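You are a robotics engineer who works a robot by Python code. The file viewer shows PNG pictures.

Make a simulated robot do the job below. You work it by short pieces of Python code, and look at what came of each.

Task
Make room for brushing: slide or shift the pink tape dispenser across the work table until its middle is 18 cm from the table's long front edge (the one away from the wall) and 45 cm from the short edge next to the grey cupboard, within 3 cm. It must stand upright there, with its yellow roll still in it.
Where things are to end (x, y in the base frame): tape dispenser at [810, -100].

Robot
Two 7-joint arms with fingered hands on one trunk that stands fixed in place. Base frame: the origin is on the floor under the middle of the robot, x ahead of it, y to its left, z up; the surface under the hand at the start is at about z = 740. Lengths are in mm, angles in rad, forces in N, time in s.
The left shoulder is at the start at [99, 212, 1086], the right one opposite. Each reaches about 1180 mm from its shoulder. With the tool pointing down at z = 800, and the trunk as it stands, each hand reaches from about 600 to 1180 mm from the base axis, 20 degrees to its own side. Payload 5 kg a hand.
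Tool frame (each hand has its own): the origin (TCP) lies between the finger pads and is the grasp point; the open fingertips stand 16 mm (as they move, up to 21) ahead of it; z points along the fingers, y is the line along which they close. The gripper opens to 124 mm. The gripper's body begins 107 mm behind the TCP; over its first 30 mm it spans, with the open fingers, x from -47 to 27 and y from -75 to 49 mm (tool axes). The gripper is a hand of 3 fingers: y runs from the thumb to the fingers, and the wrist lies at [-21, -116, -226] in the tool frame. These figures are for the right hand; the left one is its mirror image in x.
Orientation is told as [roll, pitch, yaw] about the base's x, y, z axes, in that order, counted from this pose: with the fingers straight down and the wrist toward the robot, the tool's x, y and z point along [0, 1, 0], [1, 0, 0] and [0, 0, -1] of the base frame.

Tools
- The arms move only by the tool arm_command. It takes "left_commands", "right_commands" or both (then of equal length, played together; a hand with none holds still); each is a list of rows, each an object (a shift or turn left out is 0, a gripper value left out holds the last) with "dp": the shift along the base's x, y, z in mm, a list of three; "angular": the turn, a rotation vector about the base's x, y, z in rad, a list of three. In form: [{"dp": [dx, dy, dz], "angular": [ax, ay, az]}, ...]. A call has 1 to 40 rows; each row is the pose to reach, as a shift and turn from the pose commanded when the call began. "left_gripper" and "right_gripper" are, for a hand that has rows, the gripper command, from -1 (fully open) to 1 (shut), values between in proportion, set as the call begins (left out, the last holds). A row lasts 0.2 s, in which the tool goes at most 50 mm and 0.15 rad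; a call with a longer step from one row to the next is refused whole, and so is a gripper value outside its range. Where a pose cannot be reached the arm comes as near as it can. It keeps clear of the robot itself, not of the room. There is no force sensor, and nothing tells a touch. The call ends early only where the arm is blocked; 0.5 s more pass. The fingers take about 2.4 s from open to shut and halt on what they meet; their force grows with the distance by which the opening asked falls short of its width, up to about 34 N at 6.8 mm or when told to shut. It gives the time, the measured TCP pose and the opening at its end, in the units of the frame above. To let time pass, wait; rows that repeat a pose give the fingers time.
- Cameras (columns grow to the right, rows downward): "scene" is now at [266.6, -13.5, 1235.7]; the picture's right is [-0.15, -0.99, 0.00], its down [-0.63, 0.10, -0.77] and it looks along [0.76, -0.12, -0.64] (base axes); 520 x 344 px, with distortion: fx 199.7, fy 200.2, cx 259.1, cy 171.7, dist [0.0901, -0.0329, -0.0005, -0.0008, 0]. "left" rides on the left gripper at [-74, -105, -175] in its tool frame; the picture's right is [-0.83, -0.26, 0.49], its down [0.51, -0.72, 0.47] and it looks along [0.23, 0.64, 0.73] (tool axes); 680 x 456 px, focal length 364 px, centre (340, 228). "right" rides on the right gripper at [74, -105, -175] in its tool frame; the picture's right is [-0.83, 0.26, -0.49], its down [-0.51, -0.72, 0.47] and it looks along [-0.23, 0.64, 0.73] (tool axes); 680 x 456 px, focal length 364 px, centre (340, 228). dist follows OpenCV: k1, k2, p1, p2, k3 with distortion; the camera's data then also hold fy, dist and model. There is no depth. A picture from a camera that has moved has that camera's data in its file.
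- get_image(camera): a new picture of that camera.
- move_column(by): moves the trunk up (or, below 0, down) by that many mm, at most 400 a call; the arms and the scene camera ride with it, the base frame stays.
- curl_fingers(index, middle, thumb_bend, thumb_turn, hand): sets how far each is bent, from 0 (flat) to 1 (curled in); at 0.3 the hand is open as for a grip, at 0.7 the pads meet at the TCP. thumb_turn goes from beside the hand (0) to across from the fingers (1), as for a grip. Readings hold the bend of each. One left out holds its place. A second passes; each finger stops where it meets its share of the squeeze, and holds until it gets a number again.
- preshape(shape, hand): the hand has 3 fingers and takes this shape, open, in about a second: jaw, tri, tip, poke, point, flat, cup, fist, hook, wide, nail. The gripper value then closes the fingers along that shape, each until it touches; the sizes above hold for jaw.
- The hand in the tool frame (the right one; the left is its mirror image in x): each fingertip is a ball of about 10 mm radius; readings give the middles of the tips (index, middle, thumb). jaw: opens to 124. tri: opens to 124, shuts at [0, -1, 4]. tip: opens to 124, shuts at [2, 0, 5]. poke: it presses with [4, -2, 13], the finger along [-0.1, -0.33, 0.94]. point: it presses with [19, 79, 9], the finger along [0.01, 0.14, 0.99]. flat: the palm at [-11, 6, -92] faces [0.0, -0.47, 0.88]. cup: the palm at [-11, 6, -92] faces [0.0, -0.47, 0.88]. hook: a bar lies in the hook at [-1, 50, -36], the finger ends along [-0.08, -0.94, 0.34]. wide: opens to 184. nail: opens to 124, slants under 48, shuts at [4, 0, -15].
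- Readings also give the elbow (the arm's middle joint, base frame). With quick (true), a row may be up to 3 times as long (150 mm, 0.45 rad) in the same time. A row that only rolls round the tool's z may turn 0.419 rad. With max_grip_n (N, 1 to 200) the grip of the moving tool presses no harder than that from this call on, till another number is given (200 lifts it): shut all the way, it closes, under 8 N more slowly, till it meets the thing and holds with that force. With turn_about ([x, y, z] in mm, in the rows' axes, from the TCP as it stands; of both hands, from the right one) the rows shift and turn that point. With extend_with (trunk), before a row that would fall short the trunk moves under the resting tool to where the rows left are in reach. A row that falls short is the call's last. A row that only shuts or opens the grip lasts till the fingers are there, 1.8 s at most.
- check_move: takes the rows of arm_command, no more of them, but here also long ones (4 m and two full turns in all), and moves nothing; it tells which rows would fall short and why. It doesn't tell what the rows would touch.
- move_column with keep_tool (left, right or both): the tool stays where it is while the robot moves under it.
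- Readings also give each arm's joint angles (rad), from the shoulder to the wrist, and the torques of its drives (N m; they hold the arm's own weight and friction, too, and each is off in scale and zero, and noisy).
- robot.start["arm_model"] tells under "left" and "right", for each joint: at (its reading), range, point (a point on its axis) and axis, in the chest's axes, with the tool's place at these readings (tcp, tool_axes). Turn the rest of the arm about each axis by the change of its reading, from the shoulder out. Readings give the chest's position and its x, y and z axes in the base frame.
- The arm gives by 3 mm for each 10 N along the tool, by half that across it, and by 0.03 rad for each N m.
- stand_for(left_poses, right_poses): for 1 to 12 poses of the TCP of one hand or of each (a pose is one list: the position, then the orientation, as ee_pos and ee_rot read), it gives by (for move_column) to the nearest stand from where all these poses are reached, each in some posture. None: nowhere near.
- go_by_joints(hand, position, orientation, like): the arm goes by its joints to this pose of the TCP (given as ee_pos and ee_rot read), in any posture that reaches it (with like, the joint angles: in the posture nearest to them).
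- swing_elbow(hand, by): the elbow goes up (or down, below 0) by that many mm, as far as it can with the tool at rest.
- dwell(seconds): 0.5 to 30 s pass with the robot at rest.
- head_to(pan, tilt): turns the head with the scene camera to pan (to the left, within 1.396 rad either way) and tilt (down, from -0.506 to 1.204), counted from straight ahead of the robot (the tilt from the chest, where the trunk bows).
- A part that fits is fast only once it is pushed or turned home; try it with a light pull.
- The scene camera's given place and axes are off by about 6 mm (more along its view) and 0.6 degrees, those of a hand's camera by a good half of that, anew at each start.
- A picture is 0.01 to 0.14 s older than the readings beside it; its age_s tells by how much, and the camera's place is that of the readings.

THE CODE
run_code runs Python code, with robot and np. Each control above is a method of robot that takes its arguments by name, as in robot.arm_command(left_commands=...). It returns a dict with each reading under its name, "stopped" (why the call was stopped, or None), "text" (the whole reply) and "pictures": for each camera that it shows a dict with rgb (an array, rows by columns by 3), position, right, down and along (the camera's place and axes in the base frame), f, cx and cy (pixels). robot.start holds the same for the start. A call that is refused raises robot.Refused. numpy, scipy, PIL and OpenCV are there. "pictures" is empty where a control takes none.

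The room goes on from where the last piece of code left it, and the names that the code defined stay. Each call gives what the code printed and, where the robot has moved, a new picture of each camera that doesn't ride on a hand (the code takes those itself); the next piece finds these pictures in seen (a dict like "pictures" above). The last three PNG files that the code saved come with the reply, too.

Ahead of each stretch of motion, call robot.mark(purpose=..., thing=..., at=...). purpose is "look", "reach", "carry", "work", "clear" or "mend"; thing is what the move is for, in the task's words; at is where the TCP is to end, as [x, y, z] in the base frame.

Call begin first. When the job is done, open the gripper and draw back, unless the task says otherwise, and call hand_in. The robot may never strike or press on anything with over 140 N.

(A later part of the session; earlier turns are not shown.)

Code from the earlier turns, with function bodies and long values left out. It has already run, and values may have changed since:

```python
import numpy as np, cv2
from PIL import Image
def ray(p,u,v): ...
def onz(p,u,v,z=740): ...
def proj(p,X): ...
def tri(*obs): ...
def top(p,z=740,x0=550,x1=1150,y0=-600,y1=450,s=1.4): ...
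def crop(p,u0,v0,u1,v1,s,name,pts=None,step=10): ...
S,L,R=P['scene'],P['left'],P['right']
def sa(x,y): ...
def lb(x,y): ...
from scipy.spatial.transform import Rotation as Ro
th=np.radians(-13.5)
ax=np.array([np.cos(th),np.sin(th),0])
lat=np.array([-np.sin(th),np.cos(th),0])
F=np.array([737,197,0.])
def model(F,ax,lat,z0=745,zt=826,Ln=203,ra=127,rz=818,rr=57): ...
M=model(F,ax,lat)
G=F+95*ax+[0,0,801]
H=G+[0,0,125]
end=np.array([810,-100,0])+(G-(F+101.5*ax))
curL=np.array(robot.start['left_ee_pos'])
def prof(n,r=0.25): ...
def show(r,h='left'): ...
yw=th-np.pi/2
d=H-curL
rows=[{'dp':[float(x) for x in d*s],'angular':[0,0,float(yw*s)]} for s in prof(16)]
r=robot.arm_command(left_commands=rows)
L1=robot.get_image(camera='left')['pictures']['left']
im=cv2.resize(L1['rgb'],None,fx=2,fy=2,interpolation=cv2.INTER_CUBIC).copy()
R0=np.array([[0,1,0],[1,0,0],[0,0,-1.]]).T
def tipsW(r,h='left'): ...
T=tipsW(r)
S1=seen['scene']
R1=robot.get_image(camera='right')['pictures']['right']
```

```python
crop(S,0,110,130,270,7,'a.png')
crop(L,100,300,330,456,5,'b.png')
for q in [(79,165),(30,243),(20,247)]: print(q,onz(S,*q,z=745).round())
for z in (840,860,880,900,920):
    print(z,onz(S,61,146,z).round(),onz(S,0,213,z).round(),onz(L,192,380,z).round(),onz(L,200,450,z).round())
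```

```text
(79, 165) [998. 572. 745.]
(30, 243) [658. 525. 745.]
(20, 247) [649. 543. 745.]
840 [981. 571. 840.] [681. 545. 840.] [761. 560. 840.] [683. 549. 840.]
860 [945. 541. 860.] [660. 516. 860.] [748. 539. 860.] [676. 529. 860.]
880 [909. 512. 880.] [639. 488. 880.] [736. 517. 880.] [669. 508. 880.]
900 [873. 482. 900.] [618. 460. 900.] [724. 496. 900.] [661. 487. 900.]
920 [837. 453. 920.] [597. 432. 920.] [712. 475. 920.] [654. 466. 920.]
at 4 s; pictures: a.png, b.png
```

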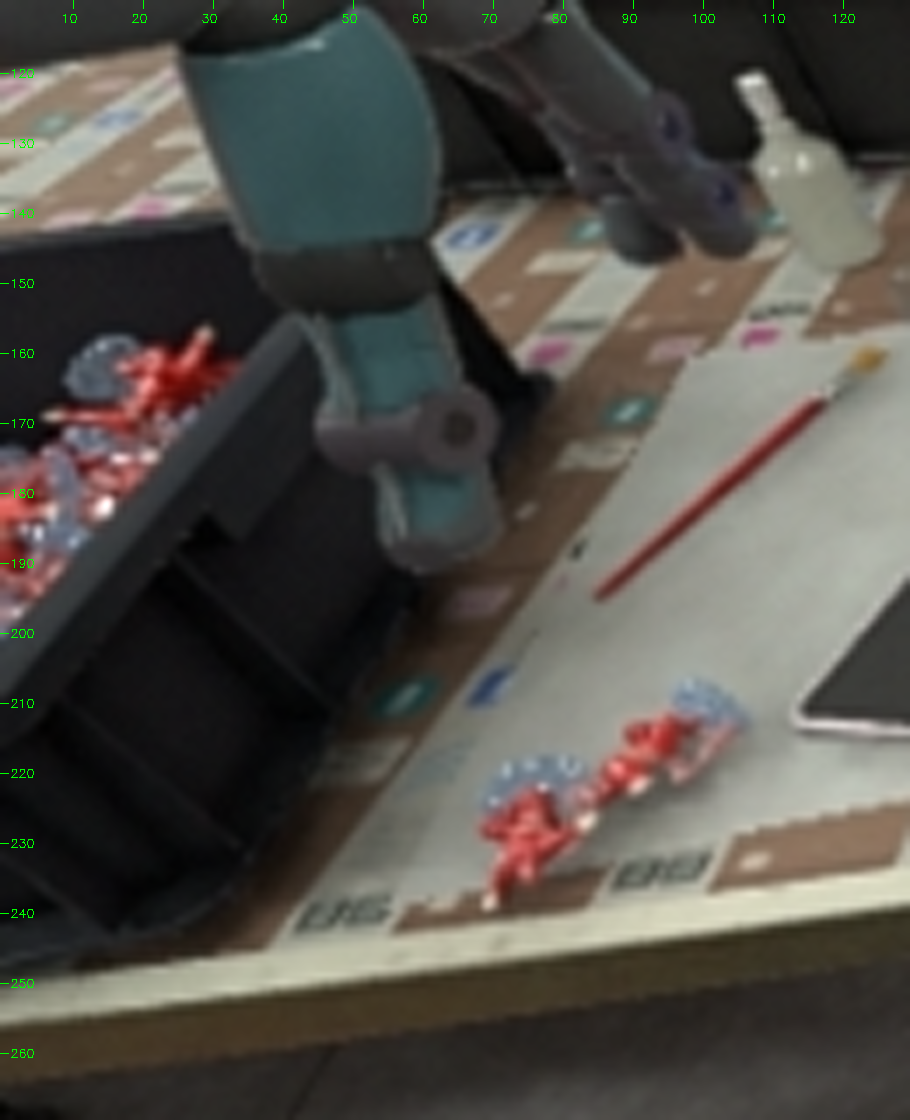

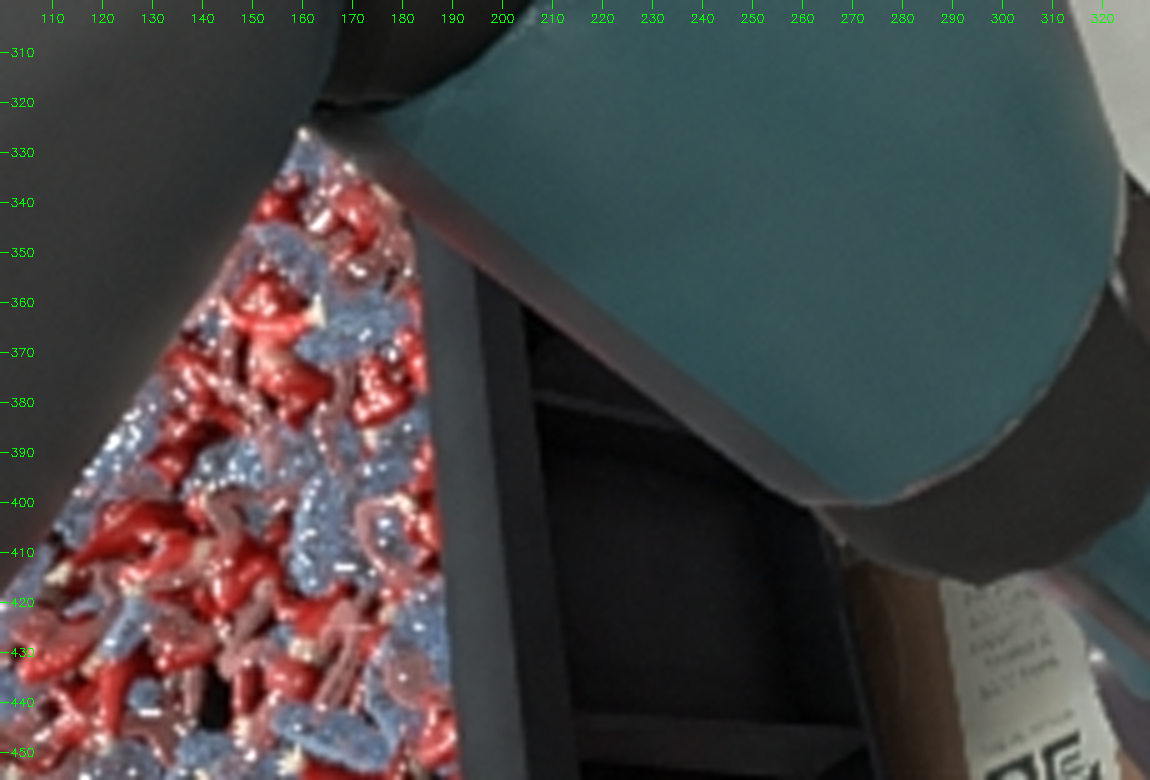

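```python
d=np.array([0.5,0.5,-124.])
r=robot.arm_command(left_commands=[{'dp':[float(x) for x in d*s]} for s in prof(7,0.35)]);show(r)
T=tipsW(r);print(T.round(), ((T-F)@lat).round(1), ((T-F)@ax).round(1))
S2=robot.get_image(camera='scene')['pictures']['scene']
crop(S2,100,90,240,220,8,'a.png')
Image.fromarray(robot.get_image(camera='left')['pictures']['left']['rgb']).save('b.png')
```

```text
stopped None t 5.7
  ee_pos [830.6, 174.7, 802.4]
  ee_rot [-0.003, -0.003, -1.806]
  opening 123.8
  bend [0.3, 0.3, 0.3, 0.97]
  fingertips [[-9.8, 70.7, 3.5], [16.1, 70.5, 5.1], [0.1, -71.5, 2.0]]
  joint angles [1.712, 0.555, -0.787, 1.265, 1.634, -1.693, -1.211]
  joint torques [46.59, 3.76, 14.17, 9.09, 1.38, 0.21, 0.12]
  elbow [482.1, 441.7, 911.3]
[[805. 108. 799.]
 [830. 102. 797.]
 [847. 244. 800.]] [-70.5 -70.3  71.7] [ 86.4 112.3  96.3]
at 6 s; pictures: scene, a.png, b.png
```

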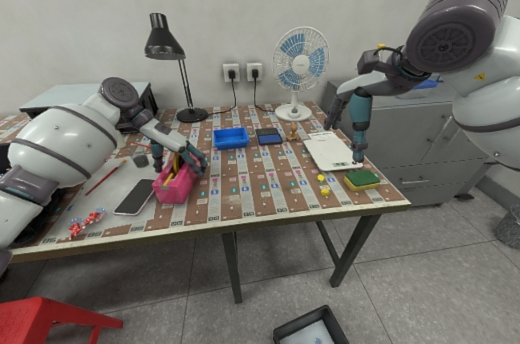

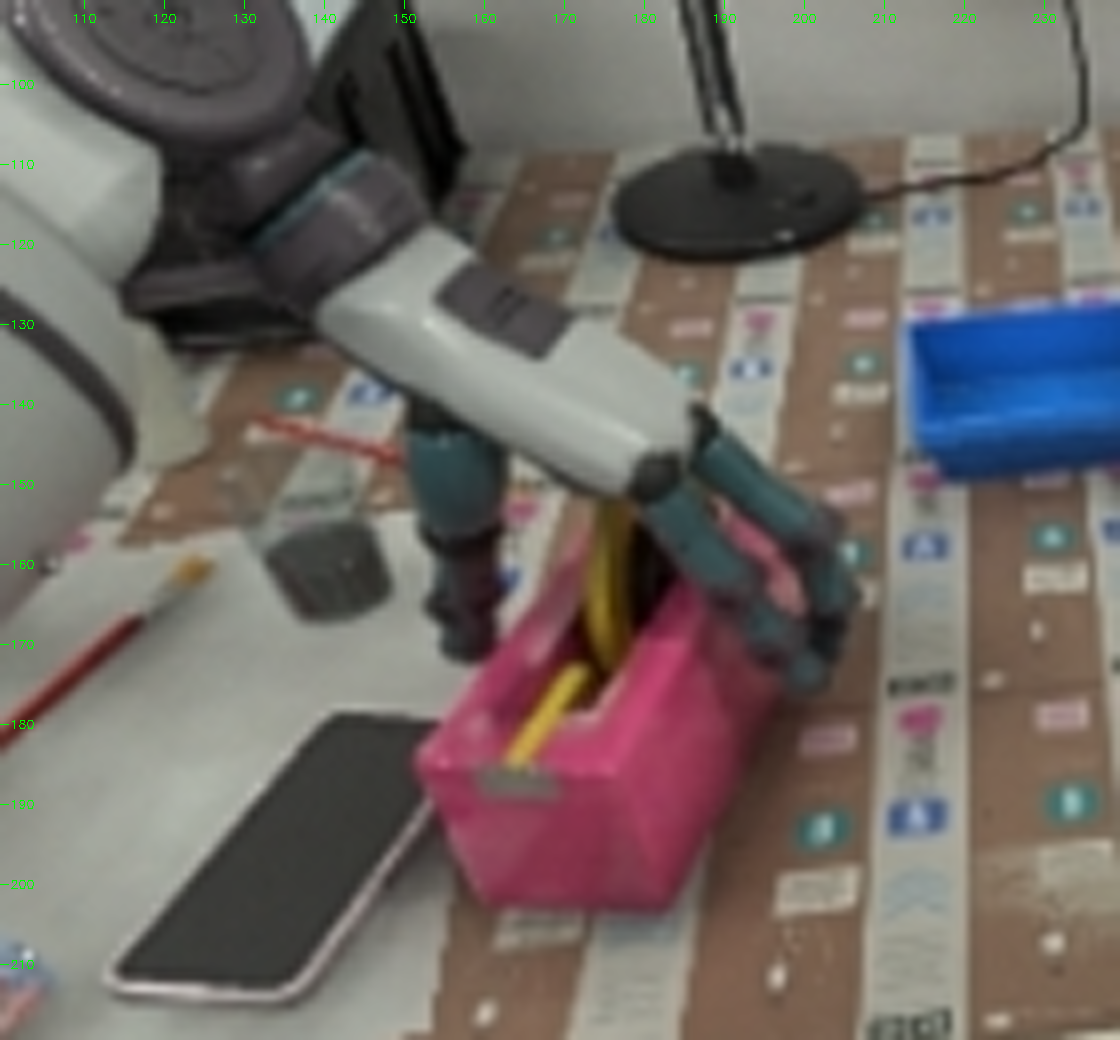

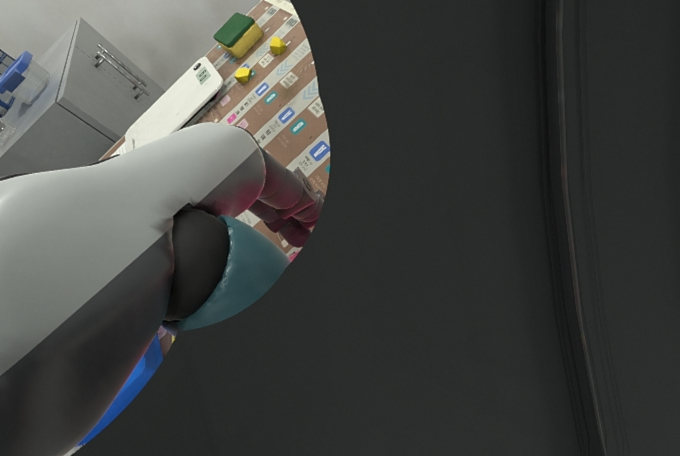

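```python
r=robot.arm_command(left_commands=[{'dp':[0,0,0]}],left_gripper=1);show(r)
T=tipsW(r);print(T.round(), ((T-F)@lat).round(1), ((T-F)@ax).round(1))
S3=robot.get_image(camera='scene')['pictures']['scene']
crop(S3,100,90,240,220,8,'a.png',M)
```

```text
stopped None t 8.2
  ee_pos [830.4, 174.2, 802.6]
  ee_rot [-0.002, -0.003, -1.806]
  opening 72.3
  bend [0.48, 0.48, 0.45, 0.99]
  fingertips [[-7.9, 42.9, 4.9], [15.1, 43.1, 5.7], [0.0, -49.1, 3.5]]
  joint angles [1.712, 0.555, -0.787, 1.267, 1.634, -1.693, -1.211]
  joint torques [45.99, 4.74, 14.05, 8.06, 1.16, 0.12, -0.03]
  elbow [481.3, 444.5, 910.8]
[[813. 134. 798.]
 [835. 129. 797.]
 [842. 222. 799.]] [-43.3 -43.5  48.7] [ 88.2 111.2  96.1]
at 8 s; pictures: scene, a.png
```

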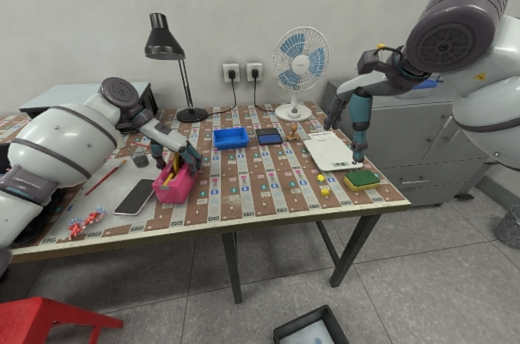

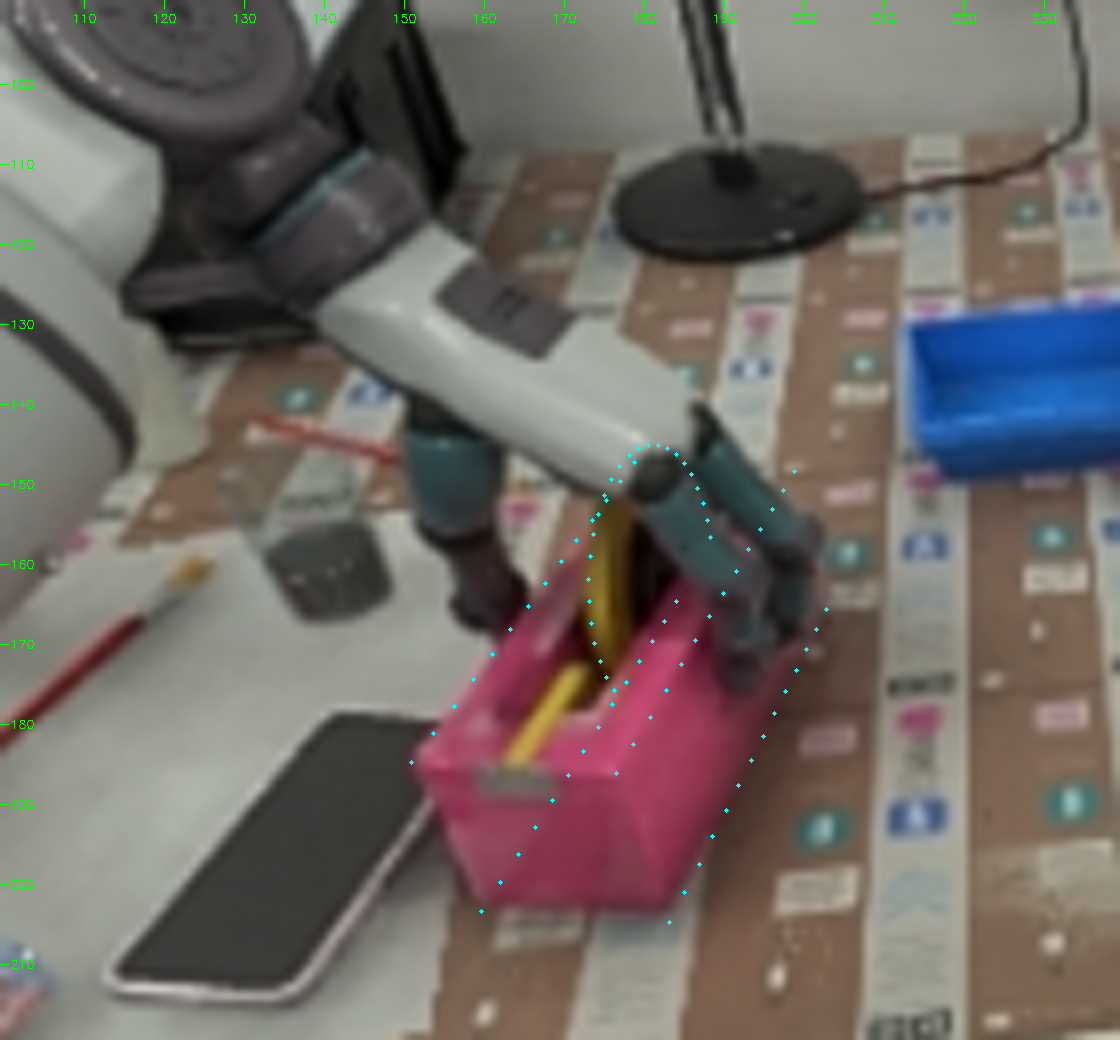

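```python
C0=F+101.5*ax+2.6*lat
d=np.array([810,-100,0])-C0; d[2]=0; print(C0,d)
p0=np.array(r['left_ee_pos'])
robot.mark(purpose='carry',thing='pink tape dispenser',at=[float(x) for x in (p0+d).round()])
r=robot.arm_command(left_commands=[{'dp':[float(x) for x in d*s]} for s in prof(16,0.3)]);show(r)
S4=robot.get_image(camera='scene')['pictures']['scene']
R4=robot.get_image(camera='right')['pictures']['right']
M2=M+d+2.6*lat
crop(S4,170,80,330,230,7,'a.png',M2)
crop(R4,0,0,400,400,2,'b.png',M2,step=50)
```

```text
[836.30250487 175.83345736   0.        ] [ -26.30250487 -275.83345736    0.        ]
stopped None t 11.8
  ee_pos [802.5, -97.8, 802.4]
  ee_rot [-0.002, -0.002, -1.805]
  opening 63.1
  bend [0.51, 0.51, 0.49, 1.0]
  fingertips [[-8.7, 38.7, 5.5], [15.8, 40.4, 4.4], [0.2, -50.1, 4.2]]
  joint angles [1.756, 0.229, -0.918, 1.278, 1.501, -1.531, -0.925]
  joint torques [48.0, -6.12, 12.71, 10.16, 1.67, 1.62, -0.1]
  elbow [530.6, 292.6, 902.3]
at 12 s; pictures: scene, a.png, b.png
```

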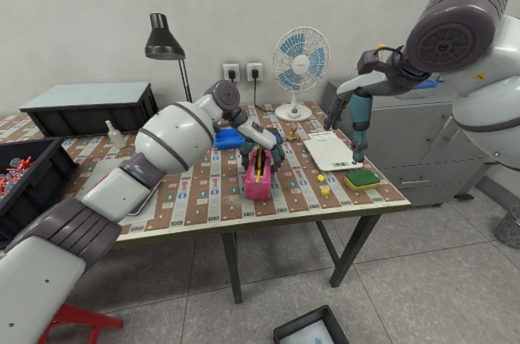

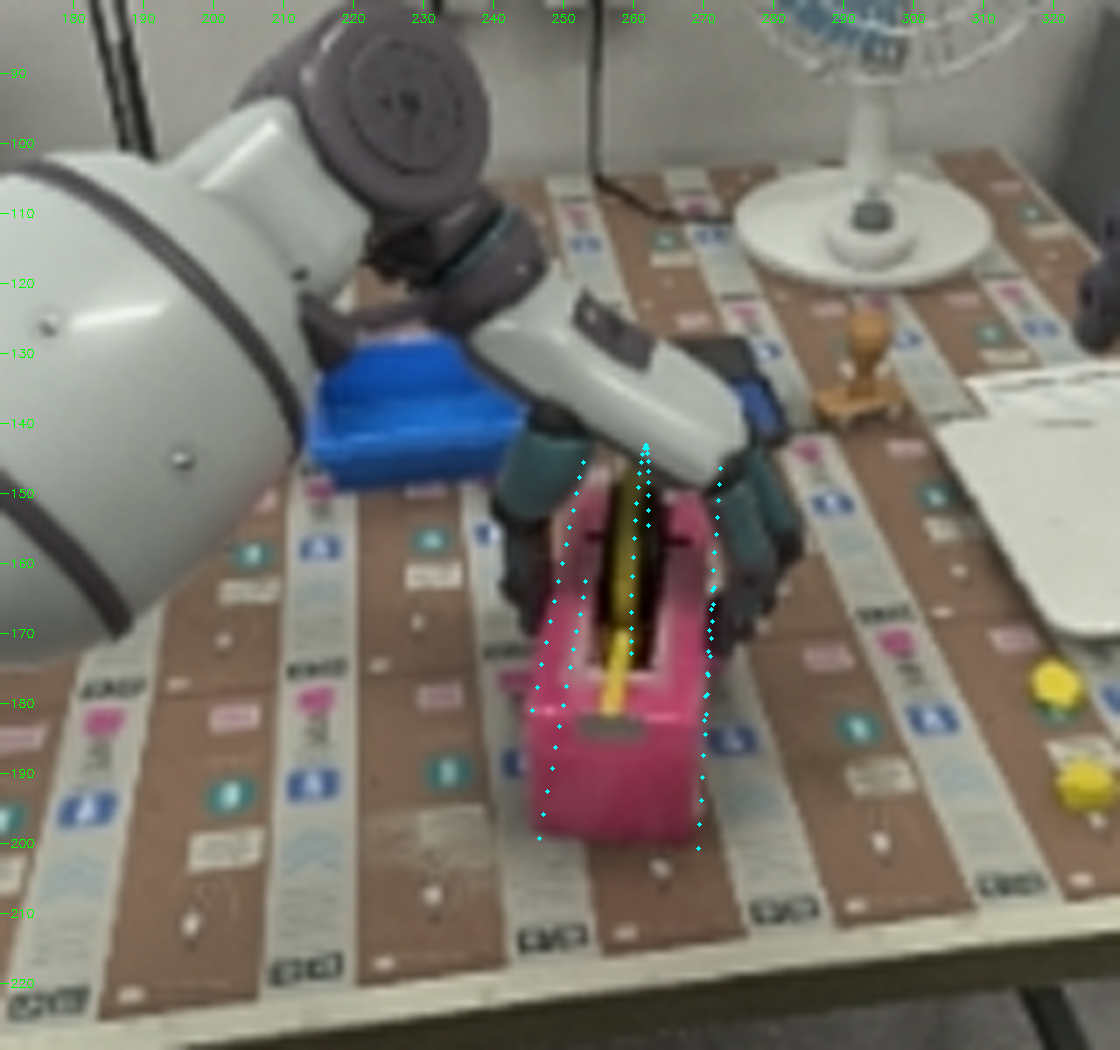

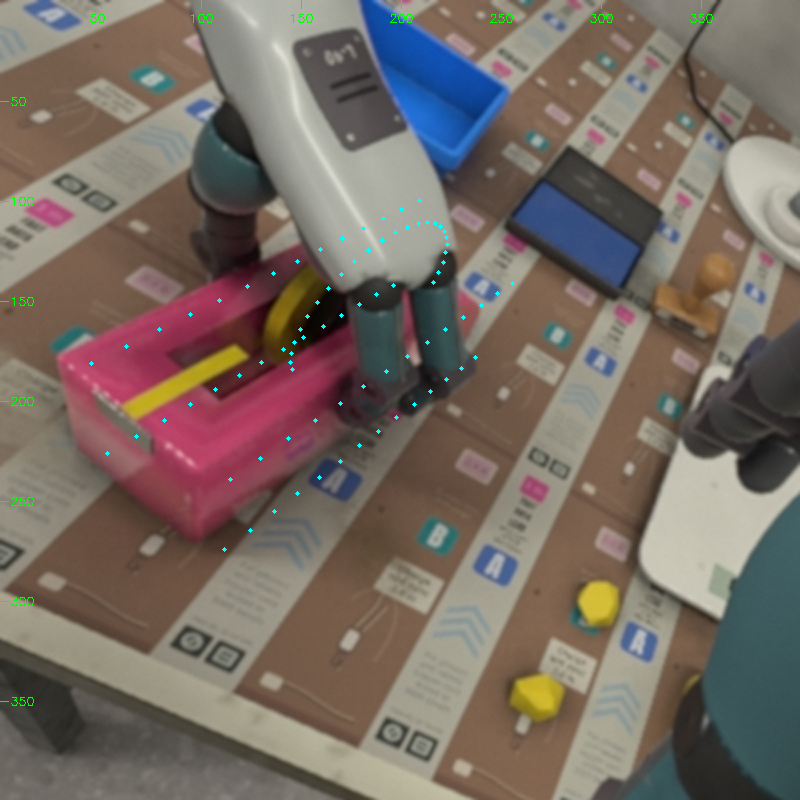

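```python
def s4(x,y): return (S4,170+x/7-.5,80+y/7-.5)
def r4(x,y): return (R4,x/2-.5,y/2-.5)
a=tri(s4(527,712),r4(58,357));b=tri(s4(697,718),r4(203,470));c=tri(s4(692,843),r4(198,540))
print(a,b,c)
fc=(a[0]+b[0])/2
print('centre',fc+101.5*ax)
print('edge scene',onz(S,410,203,745).round(),onz(S,260,219.5,745).round(), 'edge right',onz(R,100,341,745).round(),onz(R,431,430,745).round())
T=tipsW(r);print(T.round())
Image.fromarray(top(S4,z=745)).save('a.png')
```

```text
(array([709.3, -36. , 836.9]), [1.5, 1.5]) (array([ 694.6, -106.4,  837.2]), [1.7, 1.7]) (array([ 693.6, -105.7,  761.8]), [2.4, 2.4])
centre [800.64554692 -94.89470443 837.05      ]
edge scene [ 631. -549.  745.] [634. -72. 745.] edge right [ 642. -143.  745.] [ 704. -540.  745.]
[[ 785. -133.  797.]
 [ 808. -141.  798.]
 [ 814.  -49.  798.]]
at 12 s; pictures: a.png
```

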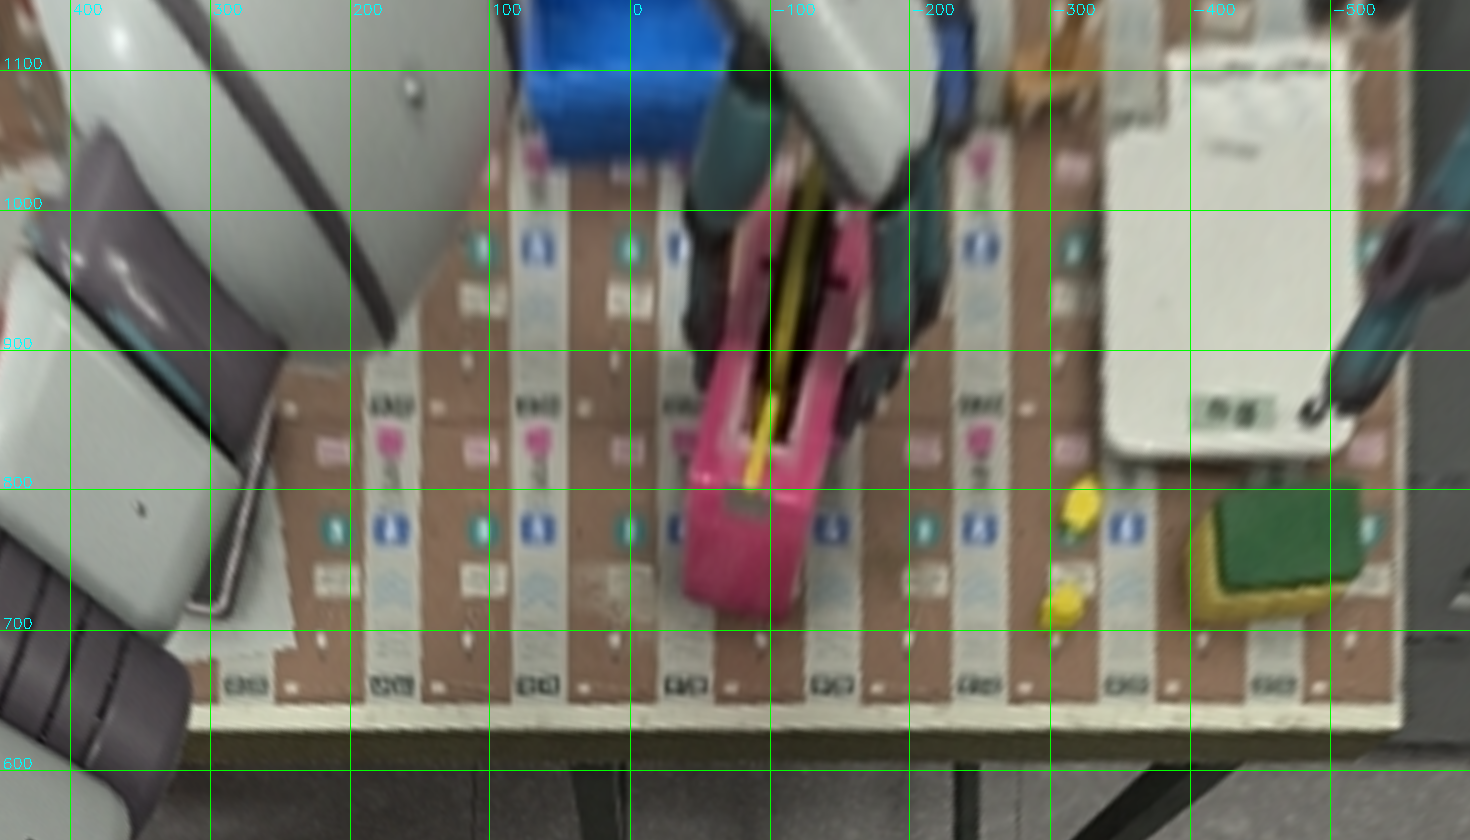

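```python
p0=np.array(r['left_ee_pos'])
way=[[0,0,8],[0,0,28],[0,0,58],[0,0,92],[-2,4,124],[-12,20,150],[-30,46,166],[-46,72,173],[-56,90,175],[-60,97,175]]
print(robot.check_move(left_commands=[{'dp':w} for w in way])['text'])
robot.mark(purpose='clear',thing='pink tape dispenser',at=[float(x) for x in (p0+way[-1]).round()])
r=robot.arm_command(left_commands=[{'dp':[0,0,0]}],left_gripper=-1);show(r)
if r['left_opening']>115:
    r=robot.arm_command(left_commands=[{'dp':w} for w in way]);show(r)
S5=robot.get_image(camera='scene')['pictures']['scene']
R5=robot.get_image(camera='right')['pictures']['right']
Image.fromarray(S5['rgb']).resize((1560,1032),Image.BICUBIC).save('s.png')
Image.fromarray(R5['rgb']).resize((1360,912),Image.BICUBIC).save('r.png')
Image.fromarray(np.vstack([top(S5,z=745,x1=1000),top(R5,z=745,x1=1000)])).save('a.png')
```

```text
every row is in reach
left fingertips at the last pose, as now bent (base frame): [[726.0, -40.0, 972.0], [749.0, -46.0, 972.0], [755.0, 45.0, 973.0]]
stopped None t 16.9
  ee_pos [804.5, -100.1, 802.0]
  ee_rot [-0.001, -0.002, -1.807]
  opening 117.6
  bend [0.31, 0.3, 0.33, 0.97]
  fingertips [[-8.1, 70.6, 4.0], [16.5, 70.7, 5.6], [0.1, -71.5, 1.4]]
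  joint angles [1.754, 0.227, -0.92, 1.279, 1.499, -1.527, -0.925]
  joint torques [48.22, -3.35, 14.12, 9.33, 1.29, 0.47, 0.05]
  elbow [534.6, 291.9, 900.6]
stopped None t 19.5
  ee_pos [743.9, -1.5, 976.7]
  ee_rot [-0.001, -0.002, -1.807]
  opening 117.6
  bend [0.31, 0.3, 0.33, 0.97]
  fingertips [[-8.1, 70.6, 4.0], [16.5, 70.7, 5.6], [0.1, -71.5, 1.4]]
  joint angles [1.861, 0.398, -0.782, 1.543, 1.672, -1.724, -0.721]
  joint torques [47.15, -0.43, 14.29, 6.66, 1.06, 0.62, -0.06]
  elbow [531.9, 372.2, 959.5]
at 20 s; pictures: scene, s.png, r.png, a.png
```

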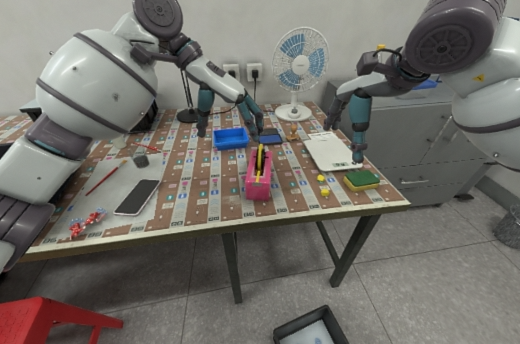

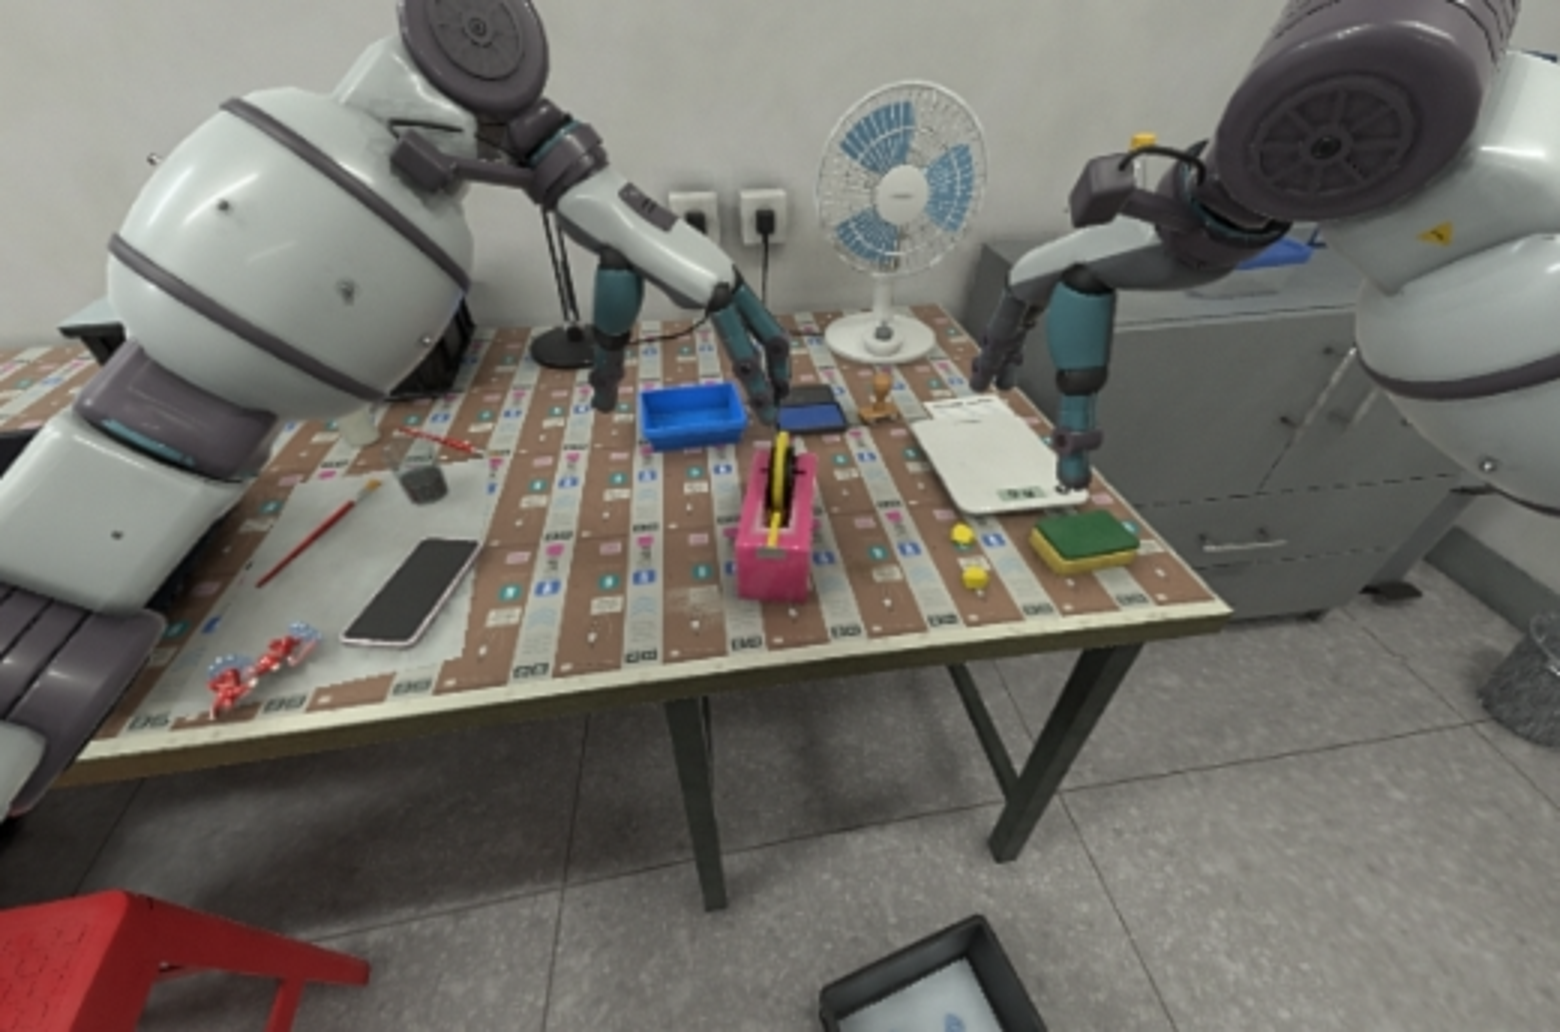

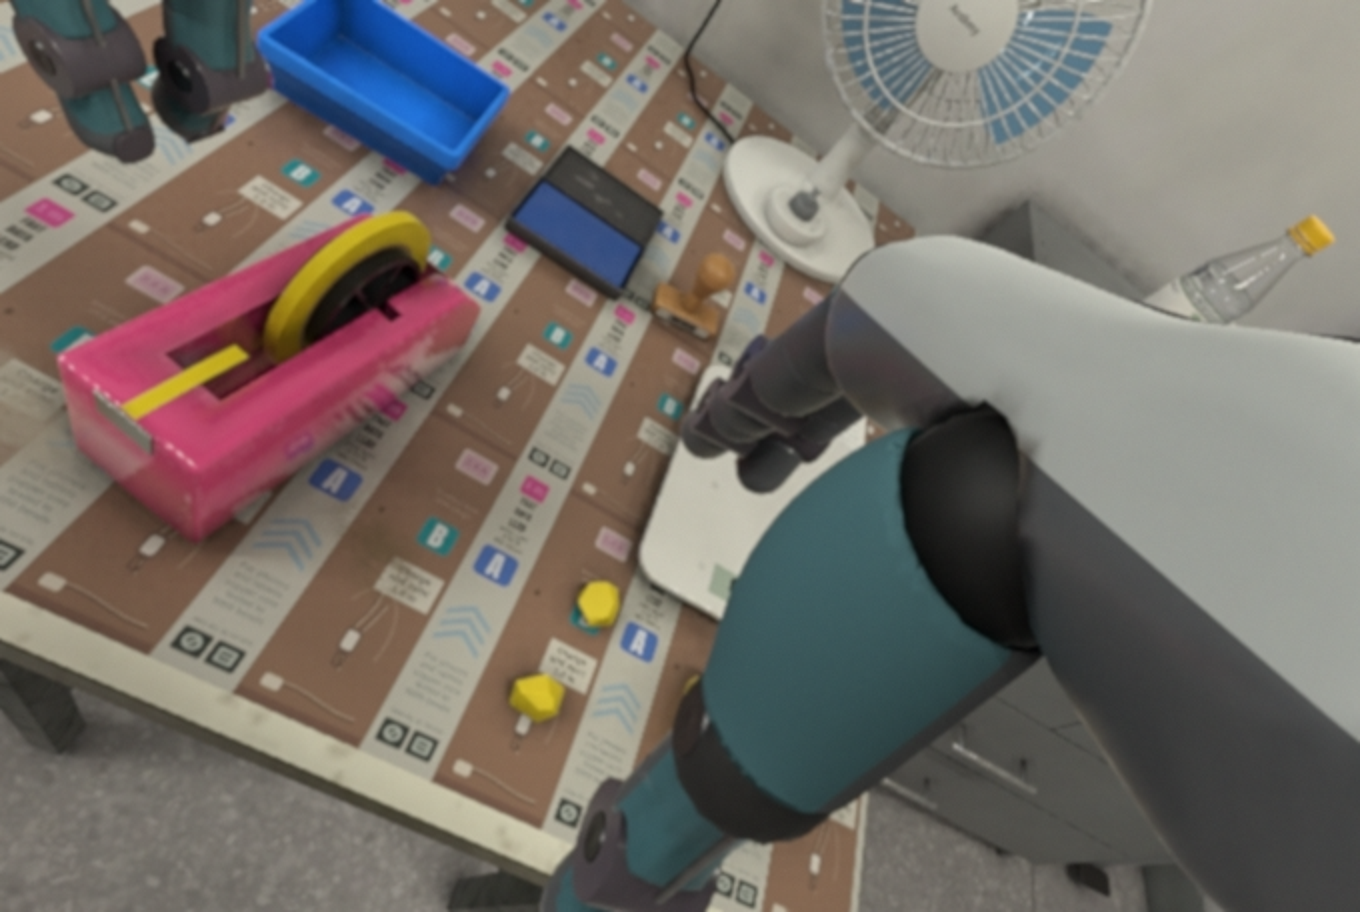

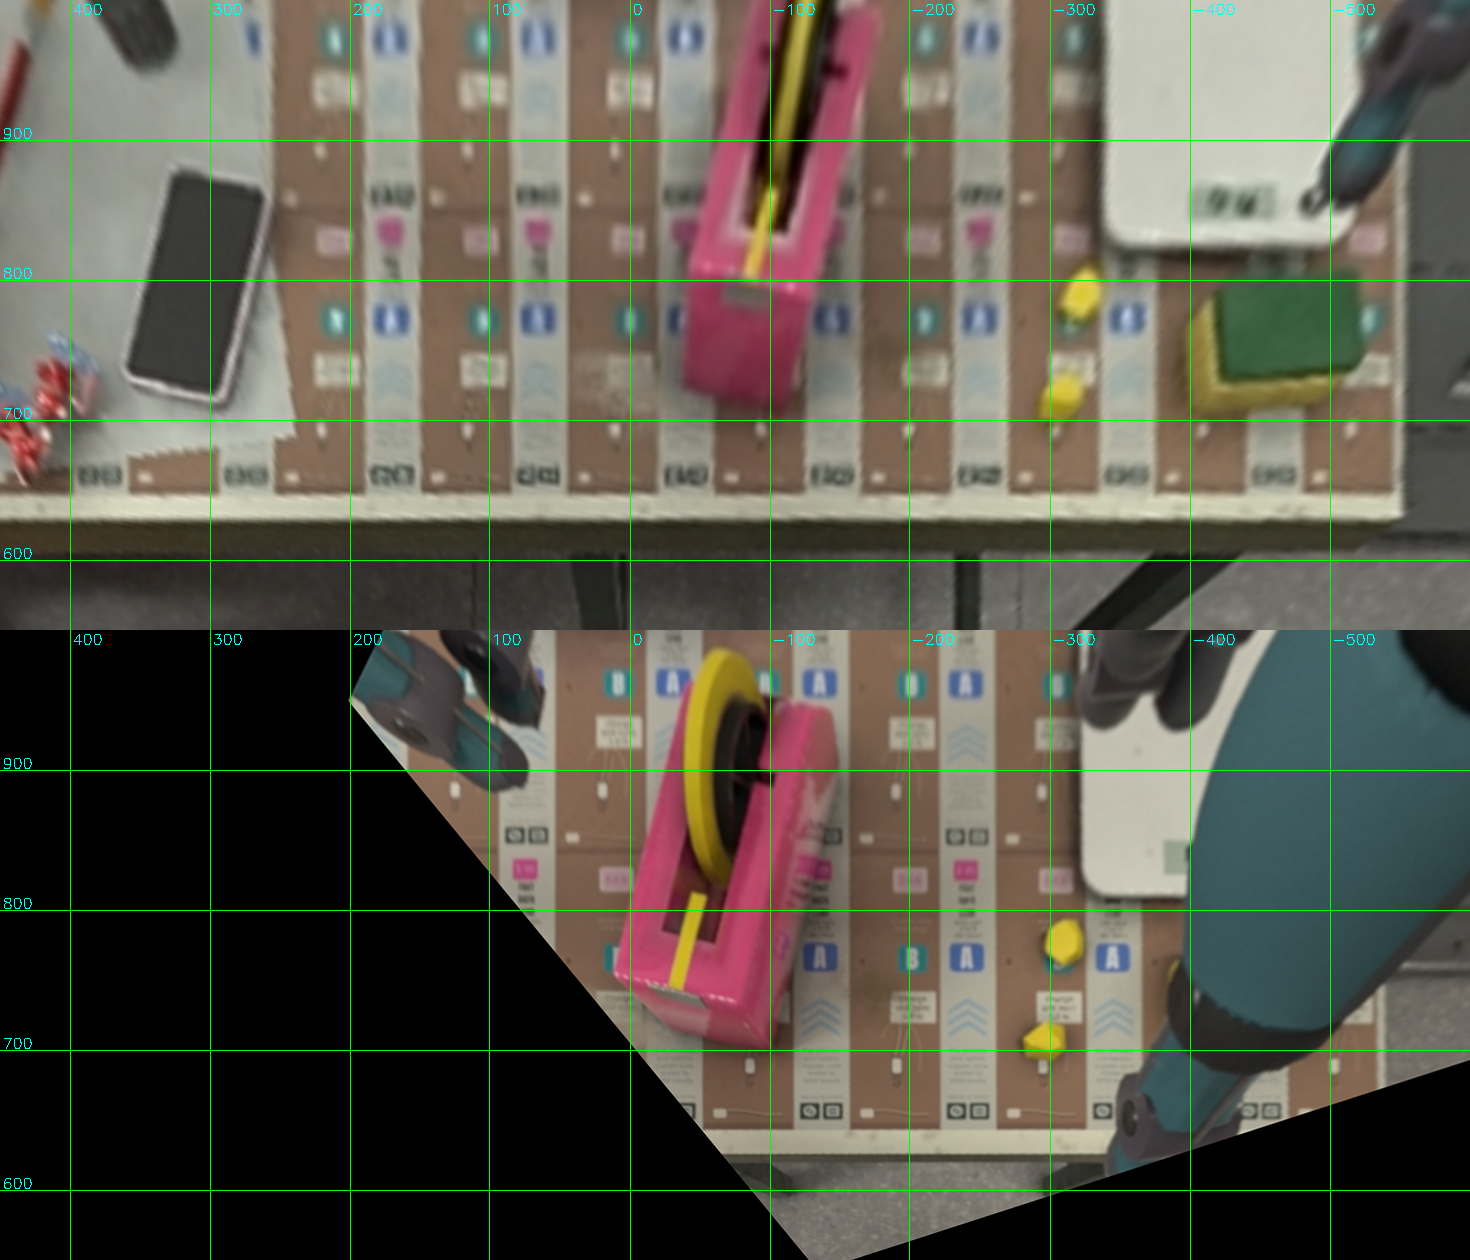

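Request:
hand_in()

```text
Handed in.
```

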